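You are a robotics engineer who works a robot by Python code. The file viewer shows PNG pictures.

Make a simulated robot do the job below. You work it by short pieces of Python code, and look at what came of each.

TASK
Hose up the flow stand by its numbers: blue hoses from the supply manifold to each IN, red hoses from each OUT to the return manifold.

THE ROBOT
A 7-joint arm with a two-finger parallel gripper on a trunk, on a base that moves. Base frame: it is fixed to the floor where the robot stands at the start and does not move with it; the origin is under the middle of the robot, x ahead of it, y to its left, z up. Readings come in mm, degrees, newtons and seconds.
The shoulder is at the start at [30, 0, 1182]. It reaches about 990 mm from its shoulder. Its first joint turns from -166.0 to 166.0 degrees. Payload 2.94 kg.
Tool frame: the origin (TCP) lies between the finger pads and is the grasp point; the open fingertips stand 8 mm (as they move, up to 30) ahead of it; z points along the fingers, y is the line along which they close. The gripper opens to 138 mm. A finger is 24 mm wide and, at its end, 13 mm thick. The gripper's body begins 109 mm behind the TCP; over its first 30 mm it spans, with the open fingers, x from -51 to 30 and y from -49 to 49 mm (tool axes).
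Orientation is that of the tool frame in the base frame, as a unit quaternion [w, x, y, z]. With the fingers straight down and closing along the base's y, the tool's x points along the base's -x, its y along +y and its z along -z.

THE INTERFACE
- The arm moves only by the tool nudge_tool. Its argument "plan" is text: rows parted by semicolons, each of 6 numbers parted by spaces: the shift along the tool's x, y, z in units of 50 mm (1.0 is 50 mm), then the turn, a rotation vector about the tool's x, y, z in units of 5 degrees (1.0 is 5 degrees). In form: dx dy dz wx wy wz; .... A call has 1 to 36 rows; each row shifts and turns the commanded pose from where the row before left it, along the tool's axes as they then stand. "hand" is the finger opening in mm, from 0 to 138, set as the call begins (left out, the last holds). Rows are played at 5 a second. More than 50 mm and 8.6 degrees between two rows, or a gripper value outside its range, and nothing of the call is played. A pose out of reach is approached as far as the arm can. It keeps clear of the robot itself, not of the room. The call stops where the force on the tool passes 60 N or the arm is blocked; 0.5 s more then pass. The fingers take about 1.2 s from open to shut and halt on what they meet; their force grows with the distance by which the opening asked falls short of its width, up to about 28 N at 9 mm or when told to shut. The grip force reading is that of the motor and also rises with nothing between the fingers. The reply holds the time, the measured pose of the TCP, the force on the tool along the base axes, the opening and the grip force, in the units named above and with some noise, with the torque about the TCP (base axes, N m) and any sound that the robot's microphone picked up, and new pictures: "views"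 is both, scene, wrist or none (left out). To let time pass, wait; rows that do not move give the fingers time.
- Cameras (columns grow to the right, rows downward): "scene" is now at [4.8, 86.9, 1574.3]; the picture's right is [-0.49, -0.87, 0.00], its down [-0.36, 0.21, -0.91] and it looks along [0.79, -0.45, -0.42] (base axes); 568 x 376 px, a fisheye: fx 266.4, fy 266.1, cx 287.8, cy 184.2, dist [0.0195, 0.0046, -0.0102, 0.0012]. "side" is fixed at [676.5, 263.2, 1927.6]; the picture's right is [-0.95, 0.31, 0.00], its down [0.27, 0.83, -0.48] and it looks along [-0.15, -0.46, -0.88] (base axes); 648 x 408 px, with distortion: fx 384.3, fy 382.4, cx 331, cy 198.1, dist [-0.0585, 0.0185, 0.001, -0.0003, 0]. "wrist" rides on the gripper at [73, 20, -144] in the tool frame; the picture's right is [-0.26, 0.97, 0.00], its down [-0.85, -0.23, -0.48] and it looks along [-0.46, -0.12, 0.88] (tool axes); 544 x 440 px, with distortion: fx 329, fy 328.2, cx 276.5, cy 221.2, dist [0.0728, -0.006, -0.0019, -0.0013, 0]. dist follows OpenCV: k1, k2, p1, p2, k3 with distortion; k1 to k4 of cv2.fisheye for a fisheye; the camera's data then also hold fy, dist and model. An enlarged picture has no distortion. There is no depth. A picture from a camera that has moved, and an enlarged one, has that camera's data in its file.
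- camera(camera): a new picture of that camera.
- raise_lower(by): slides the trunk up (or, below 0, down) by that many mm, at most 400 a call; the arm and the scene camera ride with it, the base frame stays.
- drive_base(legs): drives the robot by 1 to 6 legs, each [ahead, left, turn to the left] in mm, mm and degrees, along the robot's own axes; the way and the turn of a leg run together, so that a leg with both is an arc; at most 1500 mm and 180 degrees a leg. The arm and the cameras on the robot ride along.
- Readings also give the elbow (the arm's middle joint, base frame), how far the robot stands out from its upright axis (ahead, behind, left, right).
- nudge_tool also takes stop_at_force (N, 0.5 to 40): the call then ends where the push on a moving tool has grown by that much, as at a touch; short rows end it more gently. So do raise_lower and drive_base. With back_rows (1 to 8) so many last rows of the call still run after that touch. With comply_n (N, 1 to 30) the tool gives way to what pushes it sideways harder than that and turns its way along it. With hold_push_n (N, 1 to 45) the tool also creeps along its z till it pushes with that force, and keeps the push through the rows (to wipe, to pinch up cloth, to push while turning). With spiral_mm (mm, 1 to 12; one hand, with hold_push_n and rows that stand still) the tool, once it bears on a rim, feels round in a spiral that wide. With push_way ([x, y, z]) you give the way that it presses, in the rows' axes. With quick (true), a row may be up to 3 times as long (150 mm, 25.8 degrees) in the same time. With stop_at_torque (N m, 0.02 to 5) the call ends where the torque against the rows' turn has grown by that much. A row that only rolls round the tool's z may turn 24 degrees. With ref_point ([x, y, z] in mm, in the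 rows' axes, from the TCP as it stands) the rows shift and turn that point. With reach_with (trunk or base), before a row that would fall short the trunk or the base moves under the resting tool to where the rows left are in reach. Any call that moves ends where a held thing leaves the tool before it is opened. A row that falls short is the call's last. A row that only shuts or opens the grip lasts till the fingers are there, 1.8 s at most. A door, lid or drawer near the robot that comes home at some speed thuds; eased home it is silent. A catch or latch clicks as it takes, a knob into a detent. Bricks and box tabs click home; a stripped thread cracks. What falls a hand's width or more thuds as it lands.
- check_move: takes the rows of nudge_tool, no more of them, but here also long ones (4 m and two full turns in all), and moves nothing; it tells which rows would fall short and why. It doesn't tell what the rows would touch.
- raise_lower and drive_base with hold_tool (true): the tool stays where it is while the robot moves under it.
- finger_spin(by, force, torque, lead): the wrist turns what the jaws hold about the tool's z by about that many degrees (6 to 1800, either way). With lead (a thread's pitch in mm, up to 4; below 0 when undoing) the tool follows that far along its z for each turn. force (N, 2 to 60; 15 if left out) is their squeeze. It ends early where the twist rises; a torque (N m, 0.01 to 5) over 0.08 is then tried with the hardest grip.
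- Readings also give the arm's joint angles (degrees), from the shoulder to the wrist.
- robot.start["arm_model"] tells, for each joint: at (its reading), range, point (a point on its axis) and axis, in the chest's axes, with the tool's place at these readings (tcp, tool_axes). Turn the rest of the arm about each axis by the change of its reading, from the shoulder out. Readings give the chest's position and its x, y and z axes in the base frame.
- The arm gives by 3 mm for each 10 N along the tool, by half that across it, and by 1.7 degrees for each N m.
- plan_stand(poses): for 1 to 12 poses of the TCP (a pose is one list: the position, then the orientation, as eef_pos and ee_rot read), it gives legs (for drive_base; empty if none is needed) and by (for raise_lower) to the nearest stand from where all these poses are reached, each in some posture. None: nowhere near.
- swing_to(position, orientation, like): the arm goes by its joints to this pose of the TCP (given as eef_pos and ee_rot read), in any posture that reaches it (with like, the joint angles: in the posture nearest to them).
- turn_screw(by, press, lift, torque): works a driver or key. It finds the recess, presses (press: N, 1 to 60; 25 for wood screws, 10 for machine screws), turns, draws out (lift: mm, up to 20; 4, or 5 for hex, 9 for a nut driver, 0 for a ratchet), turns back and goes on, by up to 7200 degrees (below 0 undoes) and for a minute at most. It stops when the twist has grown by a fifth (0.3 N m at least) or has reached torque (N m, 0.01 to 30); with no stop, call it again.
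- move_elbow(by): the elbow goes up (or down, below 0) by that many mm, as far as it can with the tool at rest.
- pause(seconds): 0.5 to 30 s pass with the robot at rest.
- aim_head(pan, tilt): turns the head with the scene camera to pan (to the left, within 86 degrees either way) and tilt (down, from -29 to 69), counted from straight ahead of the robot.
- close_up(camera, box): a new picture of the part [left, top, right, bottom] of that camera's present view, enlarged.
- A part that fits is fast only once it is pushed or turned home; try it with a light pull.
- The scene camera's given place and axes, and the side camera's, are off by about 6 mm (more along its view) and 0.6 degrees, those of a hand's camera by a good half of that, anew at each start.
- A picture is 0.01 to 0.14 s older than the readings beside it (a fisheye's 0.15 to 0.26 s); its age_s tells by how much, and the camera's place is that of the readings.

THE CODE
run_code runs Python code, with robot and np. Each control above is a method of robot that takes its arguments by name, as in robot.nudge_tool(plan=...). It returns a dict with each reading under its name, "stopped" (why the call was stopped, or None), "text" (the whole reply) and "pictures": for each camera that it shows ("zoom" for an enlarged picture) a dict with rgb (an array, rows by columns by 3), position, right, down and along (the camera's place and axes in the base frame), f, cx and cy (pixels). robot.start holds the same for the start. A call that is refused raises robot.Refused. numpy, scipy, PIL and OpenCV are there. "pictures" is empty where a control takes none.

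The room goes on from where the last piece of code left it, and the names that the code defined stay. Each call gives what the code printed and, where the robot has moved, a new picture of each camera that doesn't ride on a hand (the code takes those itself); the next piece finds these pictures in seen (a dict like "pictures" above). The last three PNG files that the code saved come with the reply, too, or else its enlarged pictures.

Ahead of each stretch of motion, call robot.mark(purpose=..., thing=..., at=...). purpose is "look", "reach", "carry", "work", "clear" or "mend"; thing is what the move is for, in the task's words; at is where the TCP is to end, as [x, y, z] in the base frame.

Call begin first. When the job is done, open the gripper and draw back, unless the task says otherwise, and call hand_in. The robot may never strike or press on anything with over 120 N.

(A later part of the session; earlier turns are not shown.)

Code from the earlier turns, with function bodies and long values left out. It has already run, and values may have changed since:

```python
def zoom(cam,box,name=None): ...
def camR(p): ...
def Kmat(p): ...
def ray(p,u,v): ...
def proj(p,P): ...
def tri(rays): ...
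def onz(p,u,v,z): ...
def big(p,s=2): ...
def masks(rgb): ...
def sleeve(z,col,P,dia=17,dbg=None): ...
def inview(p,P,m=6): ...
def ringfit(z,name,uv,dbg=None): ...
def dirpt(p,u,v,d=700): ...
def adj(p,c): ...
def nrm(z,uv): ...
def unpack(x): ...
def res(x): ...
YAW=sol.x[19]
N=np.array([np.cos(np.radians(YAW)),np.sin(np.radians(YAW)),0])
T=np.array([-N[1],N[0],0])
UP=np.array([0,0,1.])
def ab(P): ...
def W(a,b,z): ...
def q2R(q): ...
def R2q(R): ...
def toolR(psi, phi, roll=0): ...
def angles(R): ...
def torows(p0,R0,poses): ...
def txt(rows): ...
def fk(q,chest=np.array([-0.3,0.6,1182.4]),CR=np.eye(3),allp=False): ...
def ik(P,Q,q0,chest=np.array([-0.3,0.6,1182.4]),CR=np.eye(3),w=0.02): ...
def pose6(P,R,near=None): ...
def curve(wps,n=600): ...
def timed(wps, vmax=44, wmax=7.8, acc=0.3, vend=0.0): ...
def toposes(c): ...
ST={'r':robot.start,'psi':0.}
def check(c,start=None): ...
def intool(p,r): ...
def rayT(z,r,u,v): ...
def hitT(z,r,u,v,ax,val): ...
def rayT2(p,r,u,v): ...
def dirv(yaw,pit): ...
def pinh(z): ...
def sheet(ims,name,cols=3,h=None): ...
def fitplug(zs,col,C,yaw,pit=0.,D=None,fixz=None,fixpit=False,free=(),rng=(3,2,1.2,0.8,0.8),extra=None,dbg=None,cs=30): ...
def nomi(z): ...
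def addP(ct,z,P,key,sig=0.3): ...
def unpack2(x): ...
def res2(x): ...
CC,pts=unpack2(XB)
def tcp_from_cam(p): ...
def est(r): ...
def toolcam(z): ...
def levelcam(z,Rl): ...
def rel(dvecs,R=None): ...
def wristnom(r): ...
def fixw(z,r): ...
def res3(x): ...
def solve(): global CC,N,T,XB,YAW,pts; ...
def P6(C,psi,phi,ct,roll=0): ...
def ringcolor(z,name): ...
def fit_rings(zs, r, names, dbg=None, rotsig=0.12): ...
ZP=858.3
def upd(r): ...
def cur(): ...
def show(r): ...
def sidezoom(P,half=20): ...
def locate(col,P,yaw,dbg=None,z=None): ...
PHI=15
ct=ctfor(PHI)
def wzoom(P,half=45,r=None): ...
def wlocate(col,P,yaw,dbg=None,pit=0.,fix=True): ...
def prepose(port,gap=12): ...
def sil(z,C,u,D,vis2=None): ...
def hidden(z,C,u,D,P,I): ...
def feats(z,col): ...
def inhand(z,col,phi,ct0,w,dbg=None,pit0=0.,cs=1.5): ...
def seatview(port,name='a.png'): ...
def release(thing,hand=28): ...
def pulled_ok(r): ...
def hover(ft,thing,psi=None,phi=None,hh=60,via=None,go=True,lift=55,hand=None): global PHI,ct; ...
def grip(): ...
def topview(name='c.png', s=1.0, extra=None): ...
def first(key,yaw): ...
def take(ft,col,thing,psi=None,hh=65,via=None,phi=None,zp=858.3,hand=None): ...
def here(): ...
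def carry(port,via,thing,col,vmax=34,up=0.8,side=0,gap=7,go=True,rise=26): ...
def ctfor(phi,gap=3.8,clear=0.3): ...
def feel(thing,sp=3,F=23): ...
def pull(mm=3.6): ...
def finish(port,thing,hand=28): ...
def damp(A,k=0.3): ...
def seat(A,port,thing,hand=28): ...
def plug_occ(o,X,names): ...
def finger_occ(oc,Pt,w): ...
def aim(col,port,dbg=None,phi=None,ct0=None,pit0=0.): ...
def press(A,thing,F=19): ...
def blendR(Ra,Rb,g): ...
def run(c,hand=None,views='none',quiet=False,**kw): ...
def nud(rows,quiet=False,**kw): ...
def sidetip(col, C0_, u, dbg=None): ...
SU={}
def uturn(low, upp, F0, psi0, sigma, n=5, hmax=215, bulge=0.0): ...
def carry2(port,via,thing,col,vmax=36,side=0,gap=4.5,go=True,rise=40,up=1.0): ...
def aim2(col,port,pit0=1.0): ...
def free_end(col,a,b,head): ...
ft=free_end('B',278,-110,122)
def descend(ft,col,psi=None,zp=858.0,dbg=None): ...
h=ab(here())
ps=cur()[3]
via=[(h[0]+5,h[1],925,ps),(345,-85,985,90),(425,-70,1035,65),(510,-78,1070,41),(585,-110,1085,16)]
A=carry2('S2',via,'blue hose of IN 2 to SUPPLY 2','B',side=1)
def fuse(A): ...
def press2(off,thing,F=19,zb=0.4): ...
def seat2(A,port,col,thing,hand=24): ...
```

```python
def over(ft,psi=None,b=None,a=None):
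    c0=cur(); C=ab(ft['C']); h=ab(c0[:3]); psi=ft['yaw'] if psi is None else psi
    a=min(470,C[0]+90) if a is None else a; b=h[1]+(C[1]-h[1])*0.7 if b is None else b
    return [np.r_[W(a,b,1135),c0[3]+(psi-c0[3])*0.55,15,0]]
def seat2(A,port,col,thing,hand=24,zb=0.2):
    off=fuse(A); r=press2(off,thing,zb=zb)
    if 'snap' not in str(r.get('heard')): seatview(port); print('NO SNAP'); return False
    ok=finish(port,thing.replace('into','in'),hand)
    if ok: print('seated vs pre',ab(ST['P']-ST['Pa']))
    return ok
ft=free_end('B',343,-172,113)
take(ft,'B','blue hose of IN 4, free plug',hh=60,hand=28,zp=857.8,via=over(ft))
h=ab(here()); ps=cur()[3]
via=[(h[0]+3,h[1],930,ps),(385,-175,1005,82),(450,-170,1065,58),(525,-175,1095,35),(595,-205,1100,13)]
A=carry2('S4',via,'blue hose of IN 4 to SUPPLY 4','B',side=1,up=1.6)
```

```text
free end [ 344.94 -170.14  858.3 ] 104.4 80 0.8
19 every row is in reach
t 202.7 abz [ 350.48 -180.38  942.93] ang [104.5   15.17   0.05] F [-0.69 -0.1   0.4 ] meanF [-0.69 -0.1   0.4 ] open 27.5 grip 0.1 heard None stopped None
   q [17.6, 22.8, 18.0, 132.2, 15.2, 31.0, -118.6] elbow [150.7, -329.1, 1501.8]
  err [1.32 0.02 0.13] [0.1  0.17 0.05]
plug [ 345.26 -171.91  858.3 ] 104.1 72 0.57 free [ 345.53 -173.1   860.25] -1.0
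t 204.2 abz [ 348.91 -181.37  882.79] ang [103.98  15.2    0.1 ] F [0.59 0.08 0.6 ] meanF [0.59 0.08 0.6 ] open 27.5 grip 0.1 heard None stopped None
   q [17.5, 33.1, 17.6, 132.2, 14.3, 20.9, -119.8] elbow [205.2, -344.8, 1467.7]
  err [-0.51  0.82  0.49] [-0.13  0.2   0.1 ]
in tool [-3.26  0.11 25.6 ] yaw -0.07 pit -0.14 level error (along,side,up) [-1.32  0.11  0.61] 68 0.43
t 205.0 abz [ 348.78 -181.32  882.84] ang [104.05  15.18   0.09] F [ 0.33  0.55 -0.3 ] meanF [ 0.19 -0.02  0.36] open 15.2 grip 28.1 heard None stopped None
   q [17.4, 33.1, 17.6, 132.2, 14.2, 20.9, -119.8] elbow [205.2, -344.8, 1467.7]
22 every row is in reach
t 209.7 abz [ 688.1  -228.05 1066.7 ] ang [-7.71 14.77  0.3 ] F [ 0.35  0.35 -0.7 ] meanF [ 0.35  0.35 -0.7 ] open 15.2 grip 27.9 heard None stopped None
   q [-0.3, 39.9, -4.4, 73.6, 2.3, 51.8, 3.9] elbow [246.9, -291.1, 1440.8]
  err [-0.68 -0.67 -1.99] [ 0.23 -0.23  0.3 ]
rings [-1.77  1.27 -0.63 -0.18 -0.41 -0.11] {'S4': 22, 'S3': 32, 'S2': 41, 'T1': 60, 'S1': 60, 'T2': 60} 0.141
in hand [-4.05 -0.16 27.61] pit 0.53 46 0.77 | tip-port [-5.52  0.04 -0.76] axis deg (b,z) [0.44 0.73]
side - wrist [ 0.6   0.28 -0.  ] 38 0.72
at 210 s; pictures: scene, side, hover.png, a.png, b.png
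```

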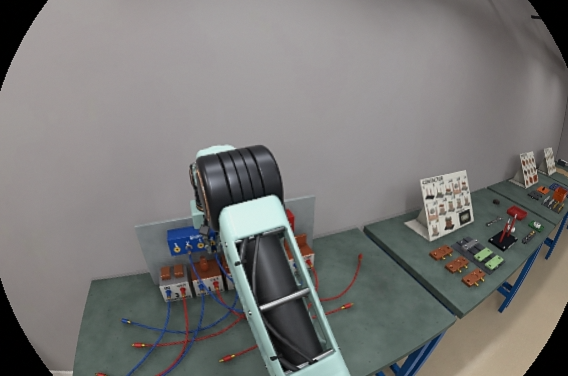

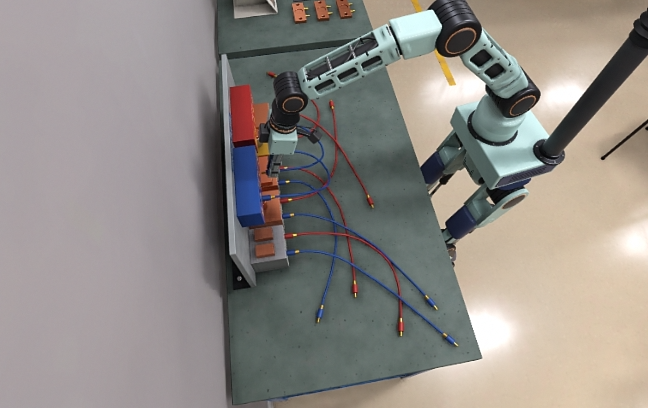

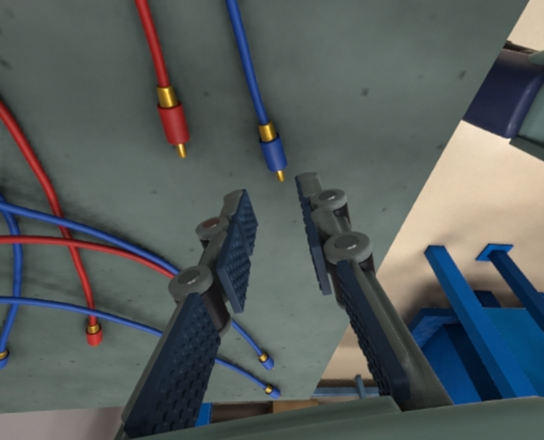

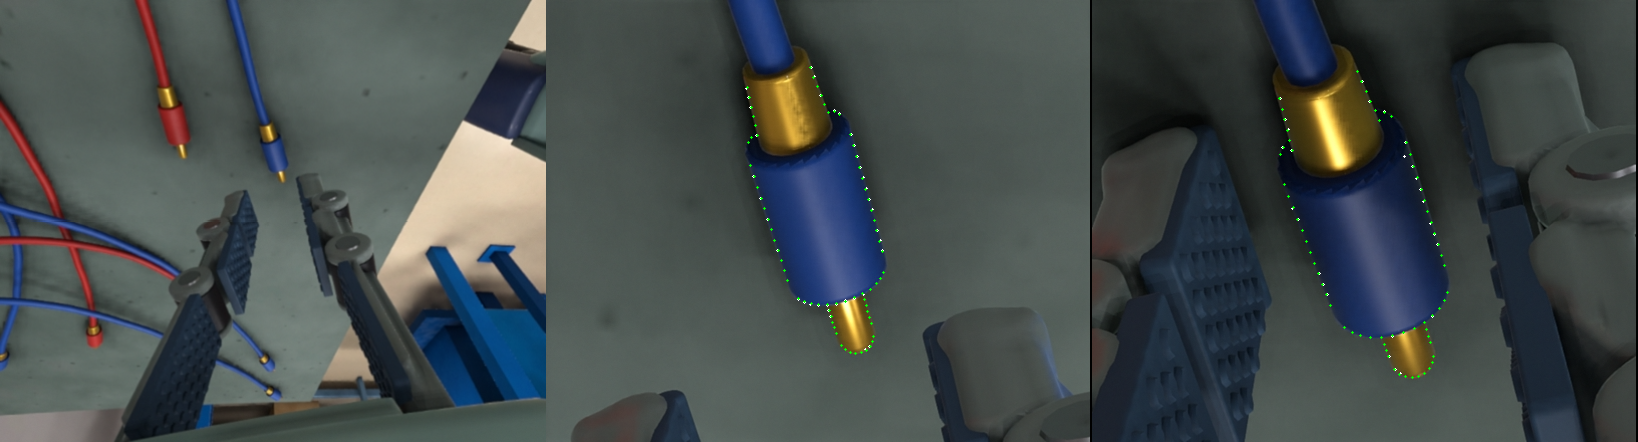

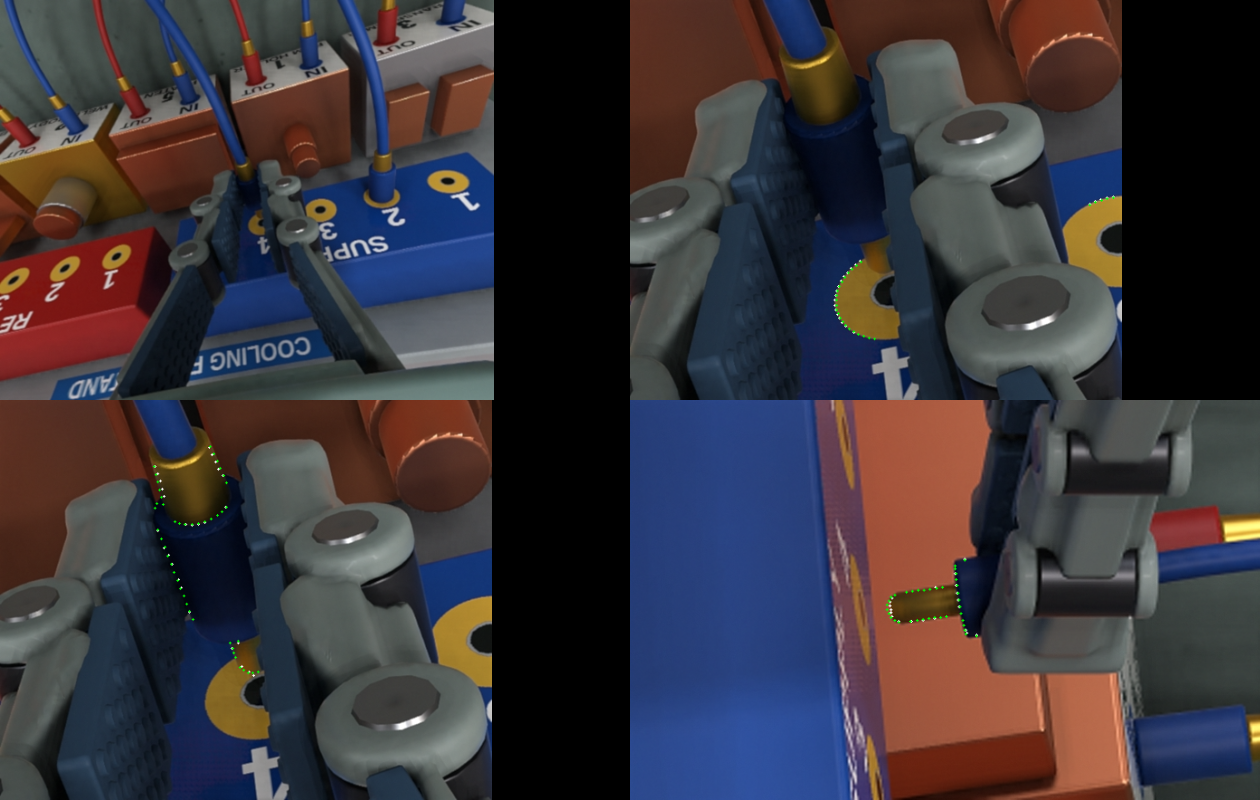

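```python
seat2(A,'S4','B','blue hose of IN 4 into SUPPLY 4')
_=topview()
```

```text
fused offset [-5.01 -0.   -1.39]
t 213.2 abz [ 706.66 -227.07 1068.73] ang [-7.67 13.9  -0.05] F [-6.62 -0.32  2.  ] meanF [-6.62 -0.32  2.  ] open 15.0 grip 28.1 heard snap stopped stopped in row 13: the force on the tool changed by as much as was asked; the commanded pose now lies on the row's line, as far along as the tool got
   q [0.0, 44.0, -4.4, 65.9, 2.2, 56.4, 3.8] elbow [265.0, -290.2, 1416.6]
went [18.56  0.98  2.03] depth 13.6 planned lateral [0.   1.59]
t 214.0 abz [ 706.03 -228.06 1067.1 ] ang [-8.04 15.55  0.08] F [ 8.31  1.26 -1.5 ] meanF [ 8.3   1.2  -1.49] open 15.0 grip 27.8 heard None stopped None
   q [-0.2, 42.2, -4.6, 69.5, 2.2, 52.8, 4.2] elbow [255.9, -287.9, 1430.0]
pull moved [-0.63 -0.98 -1.63]
t 215.4 abz [ 705.84 -227.96 1067.87] ang [-7.99 15.54  0.11] F [ 0.24  0.44 -0.3 ] meanF [-0.2  -0.19 -0.21] open 23.7 grip 0.0 heard None stopped None
   q [-0.2, 42.5, -4.6, 69.1, 2.2, 53.0, 4.2] elbow [257.3, -286.3, 1425.8]
SEATED
seated vs pre [17.74  0.09  1.17]
at 215 s; pictures: scene, side, a.png, c.png
```

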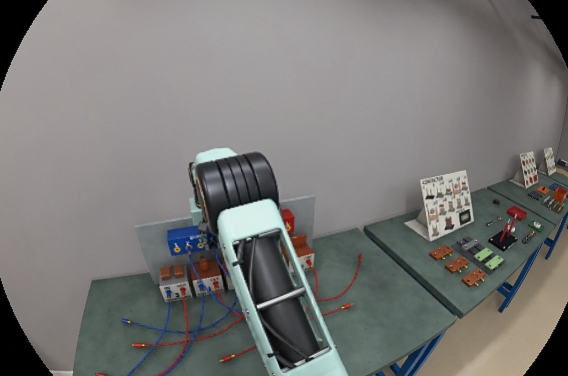

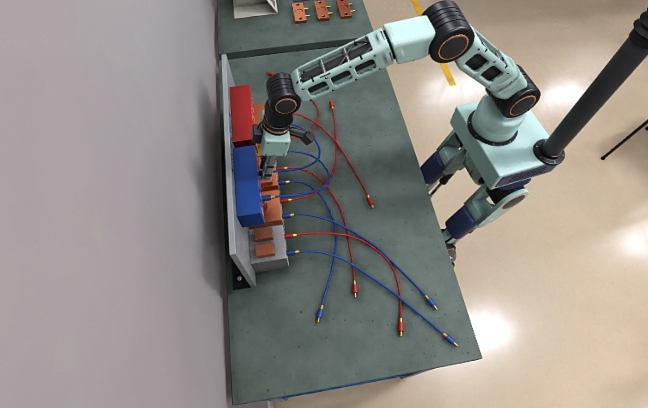

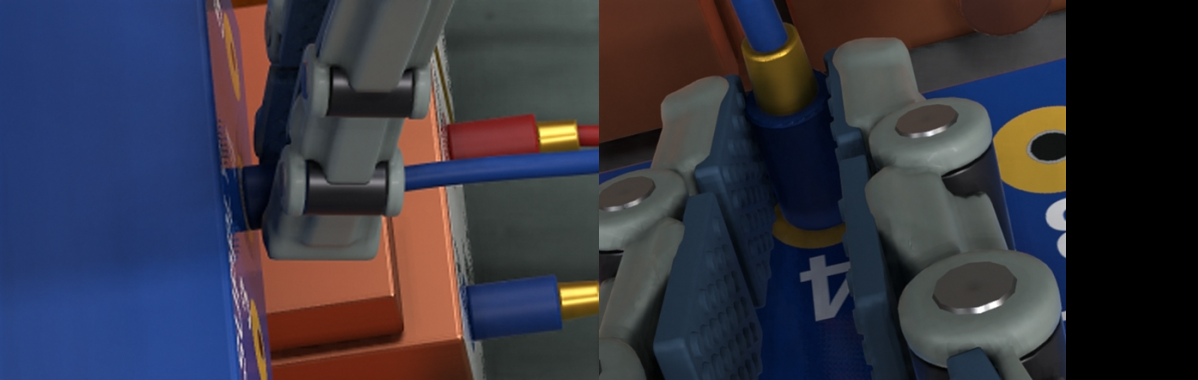

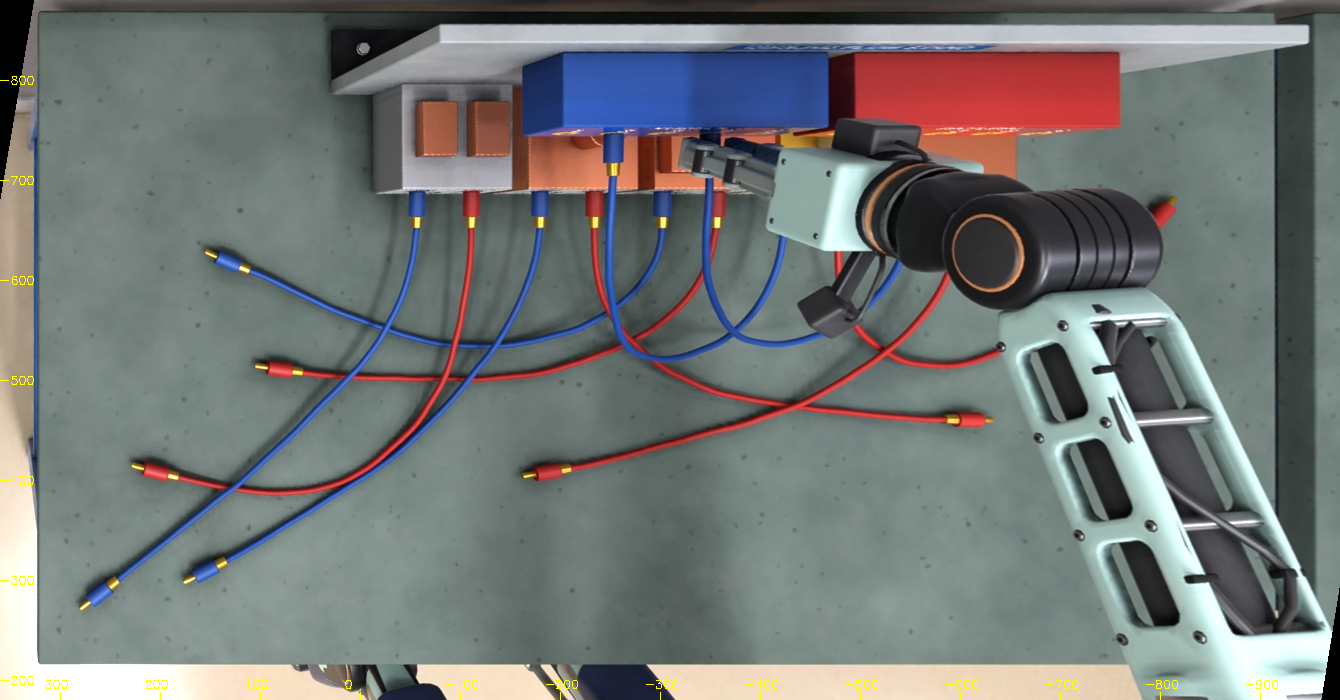

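```python
ft=free_end('R',408,-187,100)
take(ft,'R','red hose of OUT 4, free plug',hh=60,hand=28,zp=857.8,via=over(ft,a=455))
h=ab(here()); ps=cur()[3]
via=[(h[0],h[1]-3,935,ps),(415,-230,1030,74),(455,-320,1110,52),(535,-400,1130,28),(605,-445,1110,8)]
A=carry2('T4',via,'red hose of OUT 4 to RETURN 4','R',side=1,up=1.8)
```

```text
free end [ 410.92 -184.9   858.3 ] 92.0 80 0.67
17 every row is in reach
t 219.2 abz [ 410.79 -194.9   944.06] ang [91.85 14.89  0.06] F [-0.78 -0.92 -0.5 ] meanF [-0.78 -0.92 -0.5 ] open 27.4 grip 0.2 heard None stopped None
   q [20.5, 27.2, 18.2, 123.8, 12.5, 32.4, -106.7] elbow [175.6, -343.8, 1487.3]
  err [-2.04  0.94  1.27] [-0.12 -0.11  0.06]
plug [ 410.56 -186.26  858.3 ] 91.6 72 0.67 free [ 410.54 -187.99  861.02] -1.1
t 220.8 abz [ 411.05 -196.63  883.6 ] ang [91.83 14.93  0.1 ] F [ 0.86  0.32 -0.4 ] meanF [ 0.86  0.32 -0.4 ] open 27.4 grip 0.1 heard None stopped None
   q [20.2, 36.4, 17.5, 123.4, 11.2, 24.0, -107.8] elbow [218.6, -360.4, 1453.2]
  err [-1.34  0.56  1.3 ] [ 0.24 -0.07  0.1 ]
in tool [-2.22 -0.43 25.92] yaw -0.42 pit -0.28 level error (along,side,up) [-2.24 -0.43  0.03] 68 0.31
Traceback (most recent call last):
  File "code76", line 2, in <module>
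    take(ft,'R','red hose of OUT 4, free plug',hh=60,hand=28,zp=857.8,via=over(ft,a=455))
    ~~~~^^^^^^^^^^^^^^^^^^^^^^^^^^^^^^^^^^^^^^^^^^^^^^^^^^^^^^^^^^^^^^^^^^^^^^^^^^^^^^^^^
  File "code43", line 11, in take
    assert abs(e[0])<2.2 and abs(e[1])<4 and abs(e[2])<2.2 and abs(dy)<4
           ^^^^^^^^^^^^^^^^^^^^^^^^^^^^^^^^^^^^^^^^^^^^^^^^^^^^^^^^^^^^^
AssertionError
at 221 s; pictures: scene, side, c.png, hover.png, a.png
```

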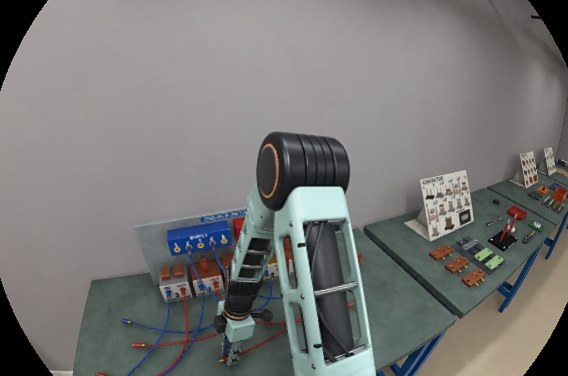

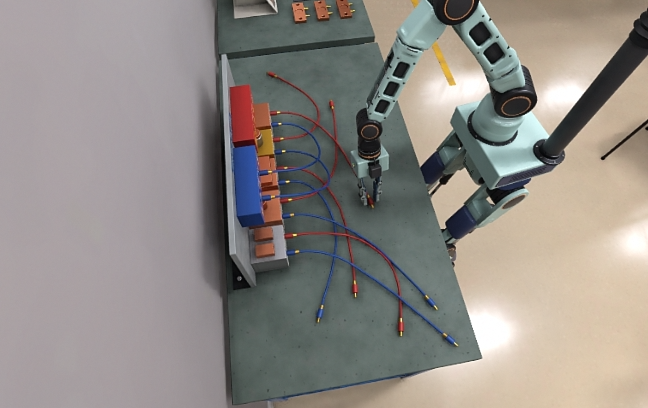

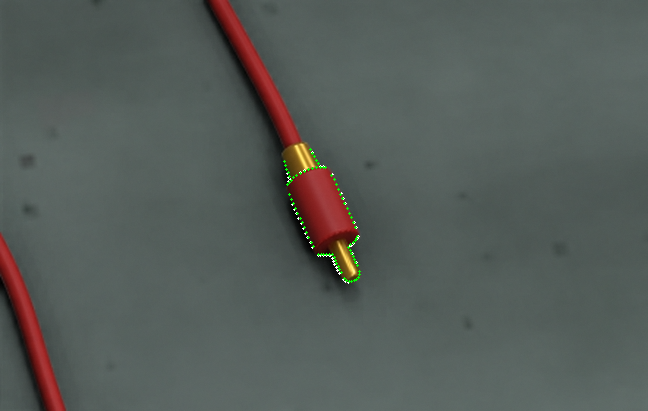

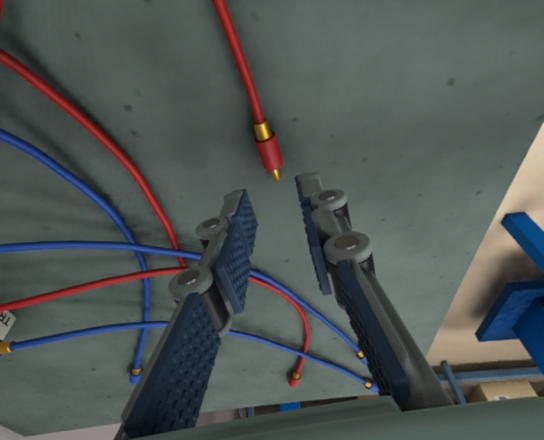

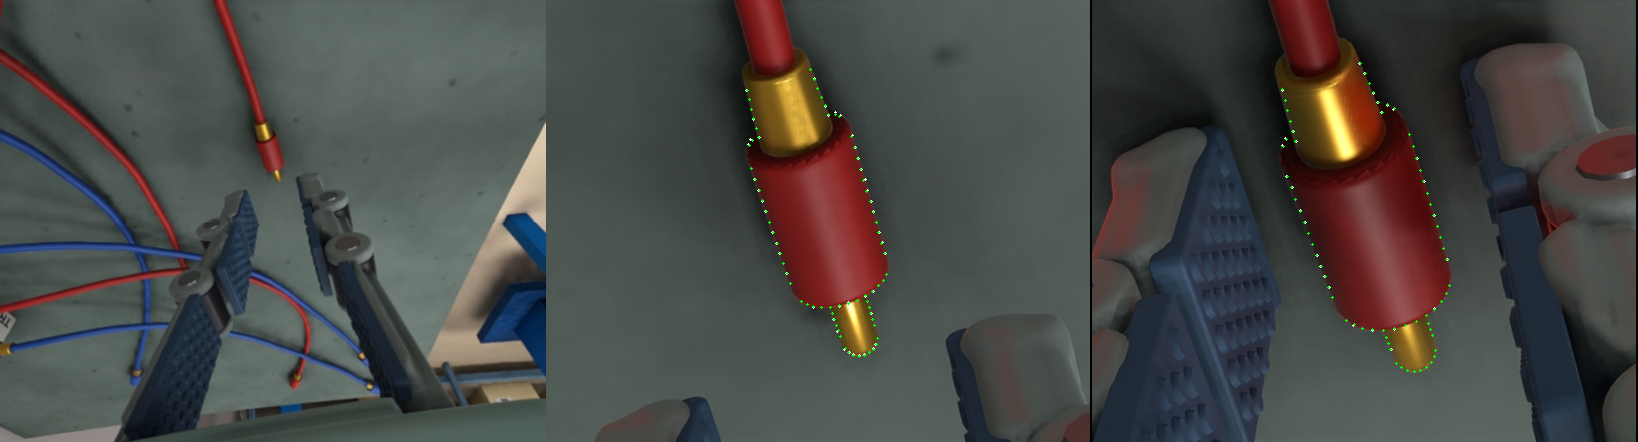

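```python
def take(ft,col,thing,psi=None,hh=65,via=None,phi=None,zp=858.0,hand=None):
    dbg=[]
    hover(ft,thing,psi=psi,hh=hh,via=via,phi=phi,hand=hand)
    dbg.append(ST['r']['pictures']['wrist']['rgb'])
    f=wlocate(col,ft['C'],ft['yaw'],dbg); print('plug',ab(f['C']),round(f['yaw'],1),f['n'],f['rms'],'free',ab(f['free']['C']),round(f['free']['pit'],1))
    sheet(dbg,'a.png'); ST['f']=f
    assert f['n']>45 and np.linalg.norm(f['C']-ft['C'])<8 and abs(f['free']['C'][2]-ZP-2)<4.5 and abs(f['free']['pit'])<5
    f['C']=f['C']-f['u']*1.0
    e,dy=descend(f,col,zp=zp,dbg=dbg); sheet(dbg,'a.png')
    assert -2.4<e[0]<3.5 and abs(e[1])<4 and abs(e[2])<2.2 and abs(dy)<4
    return grip()
grip()
h=ab(here()); ps=cur()[3]
via=[(h[0],h[1]-3,935,ps),(415,-230,1030,74),(455,-320,1110,52),(535,-400,1130,28),(605,-445,1110,8)]
A=carry2('T4',via,'red hose of OUT 4 to RETURN 4','R',side=1,up=1.8)
```

```text
t 221.5 abz [ 411.12 -196.66  883.5 ] ang [91.83 14.93  0.1 ] F [ 0.82 -0.09 -0.4 ] meanF [0.13 0.43 0.25] open 15.3 grip 27.6 heard None stopped None
   q [20.2, 36.4, 17.5, 123.4, 11.2, 24.0, -107.8] elbow [219.0, -361.6, 1451.2]
22 every row is in reach
t 226.4 abz [ 688.87 -457.93 1069.89] ang [-7.97 15.09  0.11] F [ 0.38  0.15 -0.4 ] meanF [ 0.38  0.15 -0.4 ] open 15.3 grip 27.9 heard None stopped None
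   q [21.4, 43.7, -5.1, 66.6, 9.6, 55.6, -21.1] elbow [243.7, -389.8, 1420.9]
  err [-0.83 -0.55  0.43] [-0.03  0.09  0.11]
rings [-0.64  0.47 -1.99 -0.04 -0.25  0.06] {'T4': 24, 'T3': 34, 'T2': 60, 'T1': 60} 0.105
in hand [-3.2   0.16 27.37] pit 0.92 42 1.21 | tip-port [-4.66  0.41  0.96] axis deg (b,z) [0.6  1.26]
side - wrist [ 0.81  0.81 -0.  ] 38 0.72
at 226 s; pictures: scene, side, b.png
```

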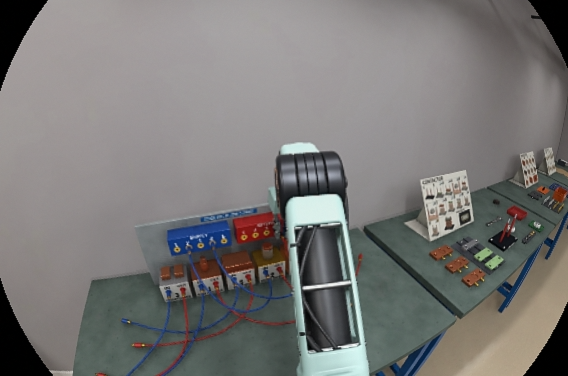

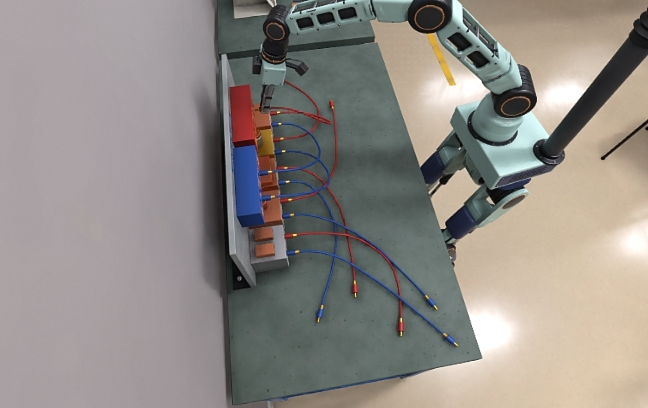

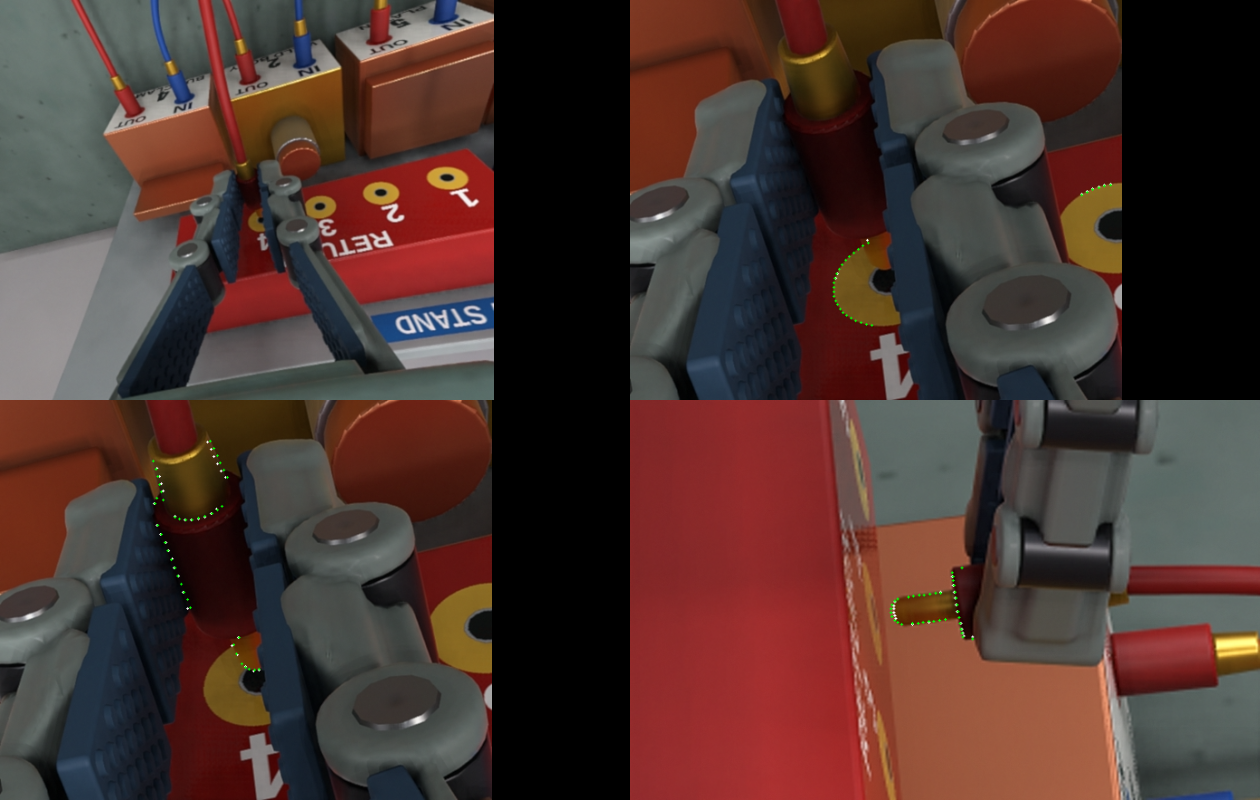

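```python
seat2(A,'T4','R','red hose of OUT 4 into RETURN 4')
_=topview()
```

```text
fused offset [-3.97  0.49  0.12]
t 229.5 abz [ 707.1  -457.83 1069.77] ang [-7.8  13.66  0.23] F [-4.79  1.75  1.8 ] meanF [-4.79  1.75  1.8 ] open 15.3 grip 28.2 heard snap stopped stopped in row 13: the force on the tool changed by as much as was asked; the commanded pose now lies on the row's line, as far along as the tool got
   q [21.1, 48.6, -5.3, 57.5, 9.1, 61.2, -19.7] elbow [262.0, -395.2, 1393.2]
went [18.23  0.11 -0.12] depth 14.3 planned lateral [-0.49  0.08]
t 230.4 abz [ 707.05 -457.72 1068.53] ang [-7.74 15.66  0.07] F [ 6.83  0.25 -0.8 ] meanF [ 6.16  0.44 -0.93] open 15.3 grip 28.0 heard None stopped None
   q [21.3, 46.2, -4.9, 62.1, 9.6, 57.0, -20.7] elbow [255.0, -393.4, 1406.7]
pull moved [-0.05  0.11 -1.25]
t 231.8 abz [ 707.26 -457.49 1068.55] ang [-7.78 15.68  0.08] F [ 0.14 -0.28  0.  ] meanF [-0.09  0.09  0.14] open 23.7 grip 0.1 heard None stopped None
   q [21.3, 46.5, -4.9, 61.7, 9.6, 57.1, -20.6] elbow [255.7, -393.3, 1405.2]
SEATED
seated vs pre [18.39  0.45 -1.35]
at 232 s; pictures: scene, side, a.png, c.png
```

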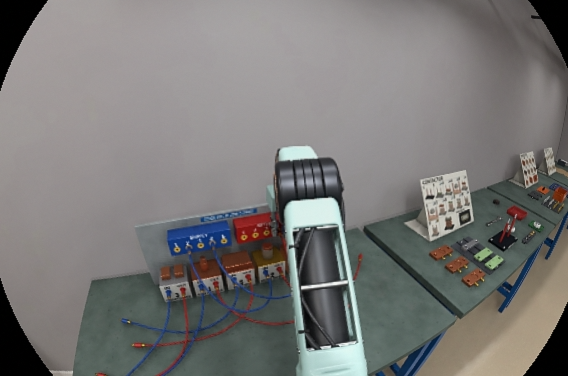

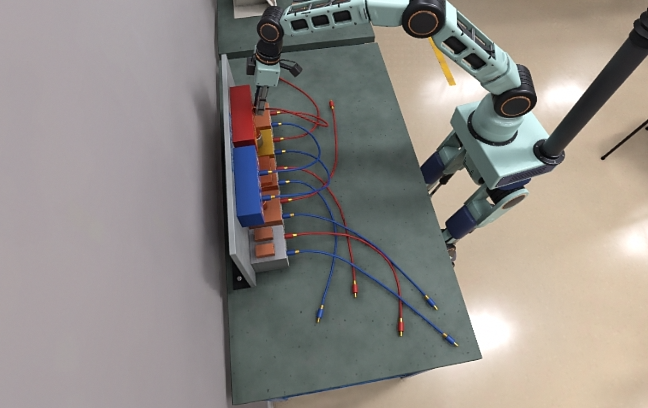

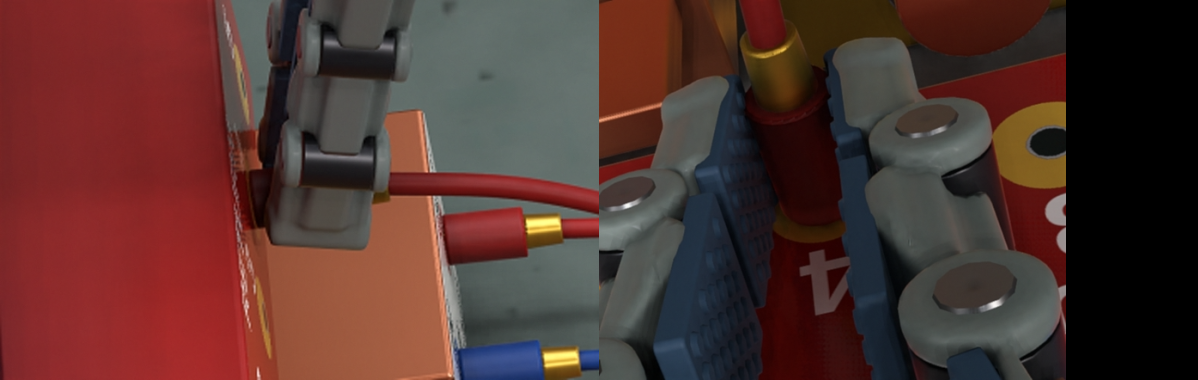

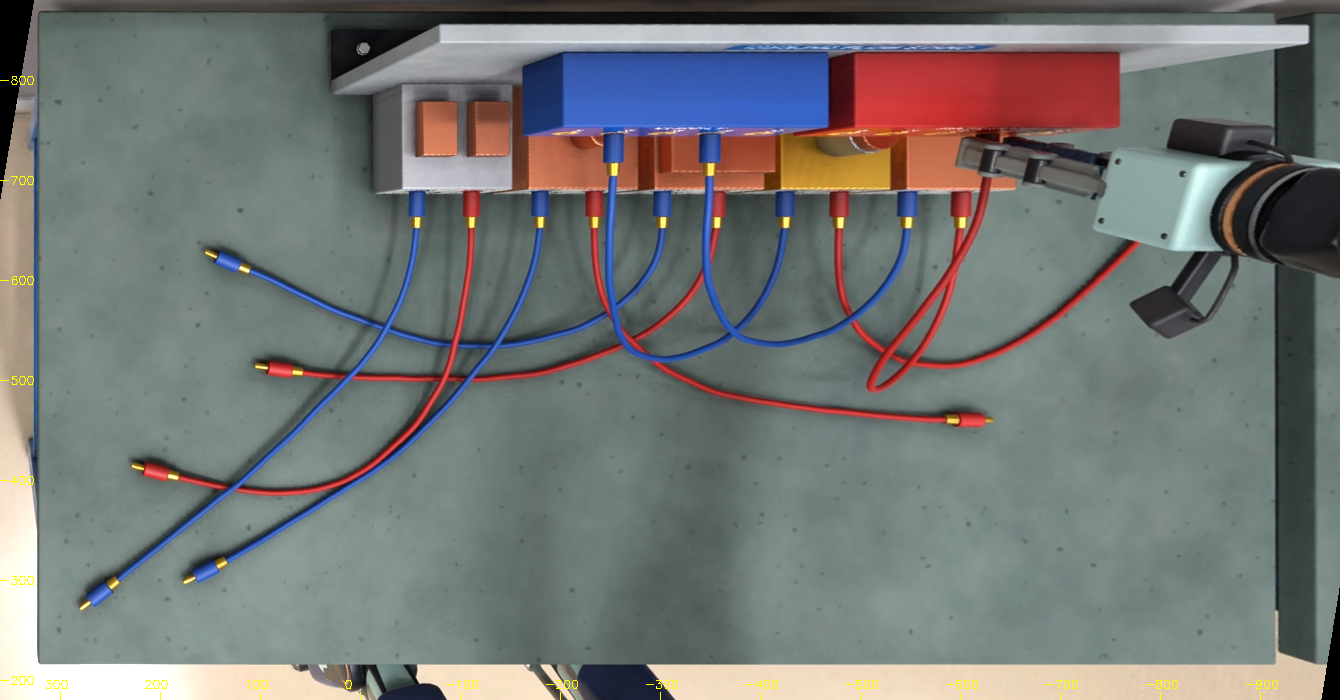

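```python
ft=free_end('B',287,248,131)
take(ft,'B','blue hose of IN 3, free plug',hh=60,hand=28,zp=857.8,via=over(ft,a=440,b=-60))
h=ab(here()); ps=cur()[3]
via=[(h[0]+4,h[1]-4,940,ps),(320,190,1045,97),(415,95,1120,67),(525,-50,1135,37),(605,-160,1115,12)]
A=carry2('S3',via,'blue hose of IN 3 to SUPPLY 3','B',side=1,up=1.5,rise=42)
```

```text
free end [289.27 261.35 858.3 ] 120.2 76 0.72
25 every row is in reach
t 237.3 abz [295.89 251.09 944.12] ang [120.26  14.94   0.32] F [ 0.23  0.54 -0.7 ] meanF [ 0.23  0.54 -0.7 ] open 27.7 grip 0.1 heard None stopped None
   q [-29.1, 50.9, 31.7, 83.6, -13.8, 46.0, -61.6] elbow [239.0, -125.3, 1388.3]
  err [-0.24 -1.54  1.32] [ 0.05 -0.06  0.32]
plug [288.42 260.27 858.3 ] 119.9 72 0.63 free [288.95 259.27 860.17] -1.2
t 238.7 abz [297.59 251.23 882.73] ang [119.68  15.16  -0.08] F [-0.17 -0.23  1.2 ] meanF [-0.17 -0.23  1.2 ] open 27.7 grip 0.0 heard None stopped None
   q [-30.1, 56.7, 29.6, 83.8, -15.6, 39.5, -61.5] elbow [259.0, -114.4, 1355.8]
  err [1.75 0.51 0.44] [-0.22  0.16 -0.08]
in tool [-5.15  1.33 26.73] yaw 0.15 pit -0.38 level error (along,side,up) [0.8  1.33 0.01] 68 0.35
t 239.5 abz [297.42 250.98 882.65] ang [119.66  15.17  -0.08] F [ 0.94 -0.98  0.2 ] meanF [ 0.08 -0.12  0.26] open 14.8 grip 27.5 heard None stopped None
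   q [-30.1, 56.7, 29.6, 83.9, -15.6, 39.5, -61.5] elbow [259.0, -114.4, 1355.8]
27 every row is in reach
t 245.4 abz [ 686.09 -186.55 1068.12] ang [-7.95 15.13 -0.18] F [-0.48  0.54 -0.8 ] meanF [-0.48  0.54 -0.8 ] open 14.8 grip 27.5 heard None stopped None
   q [-2.8, 40.3, -1.6, 72.8, -2.0, 52.1, 10.6] elbow [248.2, -276.5, 1434.4]
  err [-0.56  0.84 -1.07] [-0.01  0.13 -0.18]
rings [-0.42  1.28 -1.36 -0.21 -0.25 -0.14] {'S3': 24, 'S2': 15, 'S5': 43, 'S1': 60, 'T1': 60} 0.122
in hand [-5.72 -0.14 28.38] pit 0.2 45 0.76 | tip-port [-4.61  0.96 -0.65] axis deg (b,z) [-0.25  0.6 ]
side - wrist [ 0.89  0.09 -0.  ] 36 0.83
at 245 s; pictures: scene, side, c.png, a.png, b.png
```

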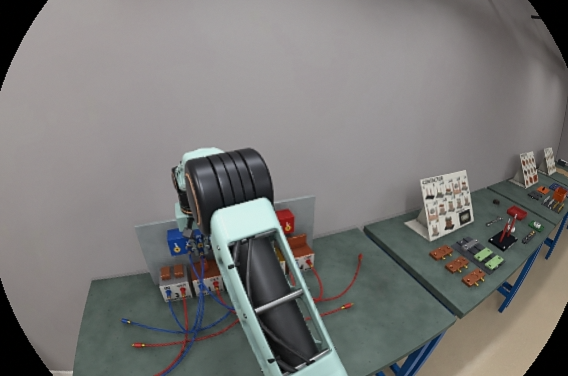

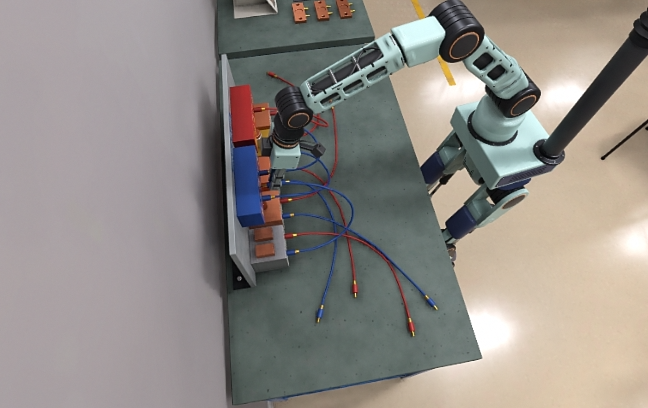

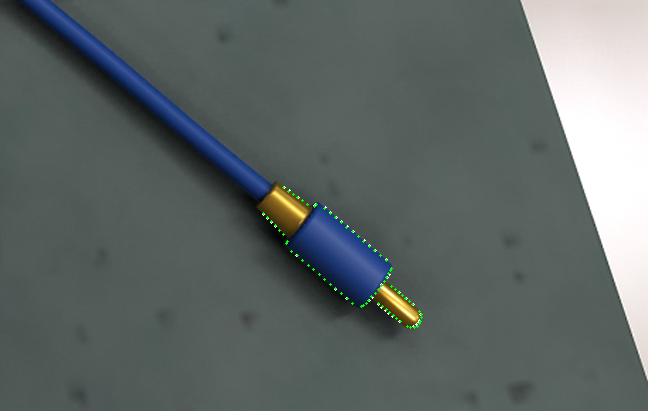

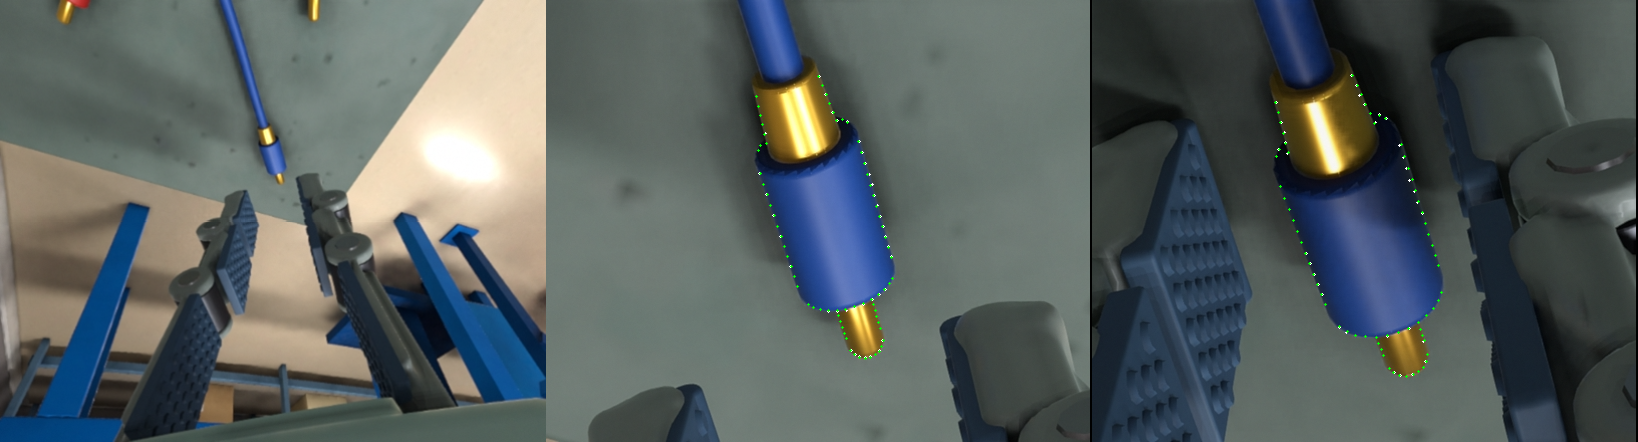

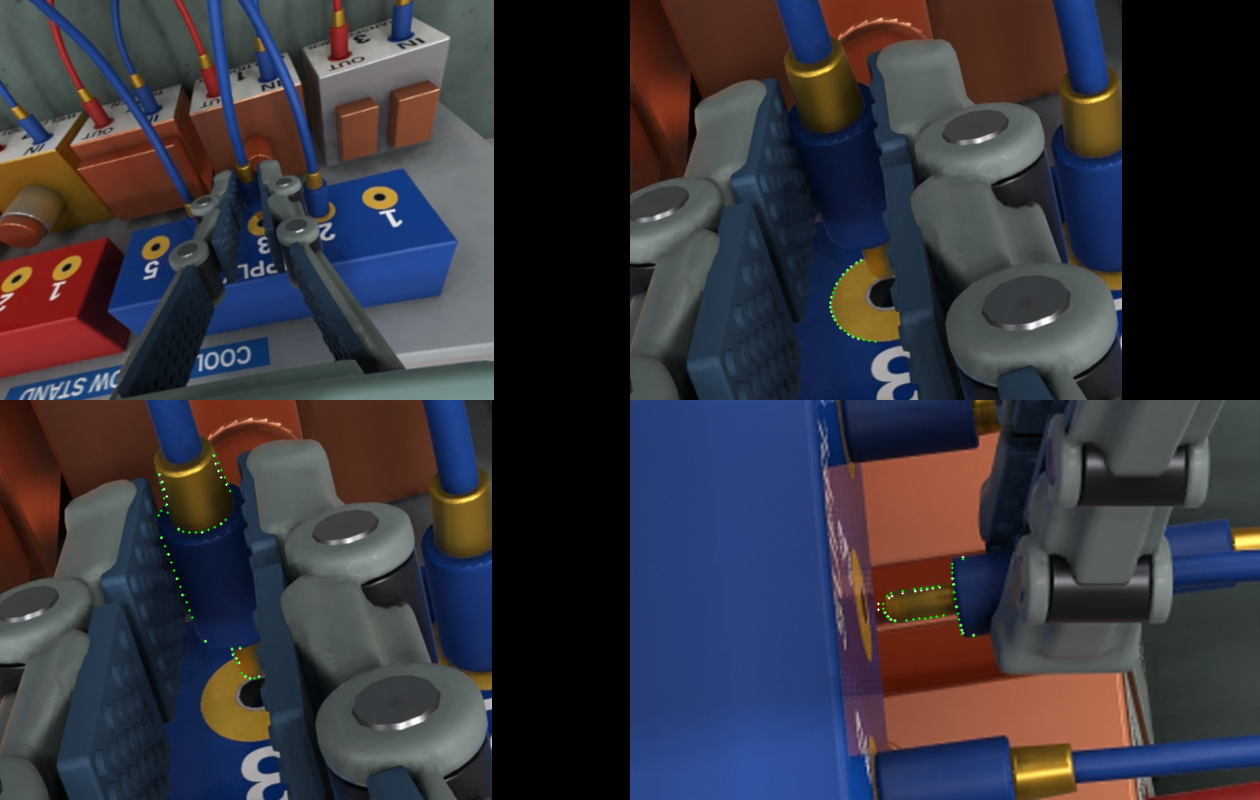

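```python
def fuse(A):
    da=float(np.clip(A['ds'][0],-2.5,2.5))*0.5; dz=-1.23*da*(1 if PHI<20 else 0.75)
    off=A['off']+np.array([da,0,dz]); off[1]+=0.2*float(np.clip(A['ds'][1]+0.65*dz,-1.5,1.5))
    print('fused offset',off); return off
seat2(A,'S3','B','blue hose of IN 3 into SUPPLY 3',hand=23)
_=topview()
```

```text
fused offset [-4.16  0.9  -1.2 ]
t 248.6 abz [ 705.42 -187.44 1070.09] ang [-8.03 14.04  0.02] F [-4.48  0.99  0.6 ] meanF [-4.48  0.99  0.6 ] open 14.8 grip 27.6 heard snap stopped stopped in row 14: the force on the tool changed by as much as was asked; the commanded pose now lies on the row's line, as far along as the tool got
   q [-2.0, 44.3, -1.3, 65.1, -1.5, 56.8, 9.9] elbow [267.3, -279.3, 1418.0]
went [19.32 -0.89  1.97] depth 15.2 planned lateral [-0.9  1.4]
t 249.4 abz [ 703.92 -187.39 1070.14] ang [-8.04 15.27  0.  ] F [ 5.8 -0.3 -3.7] meanF [ 6.36  0.19 -3.93] open 14.8 grip 27.6 heard None stopped None
   q [-2.3, 42.9, -1.5, 67.8, -1.8, 54.2, 10.2] elbow [260.9, -276.9, 1425.6]
pull moved [-1.5   0.04  0.04]
t 250.8 abz [ 704.3  -186.84 1070.78] ang [-8.05 15.3  -0.  ] F [ 1.19 -0.54 -0.6 ] meanF [ 0.34 -0.59  0.19] open 22.5 grip 0.0 heard None stopped None
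   q [-2.3, 43.2, -1.5, 67.4, -1.8, 54.3, 10.2] elbow [260.1, -277.9, 1421.3]
SEATED
seated vs pre [18.2  -0.3   2.67]
at 251 s; pictures: scene, side, a.png, c.png
```

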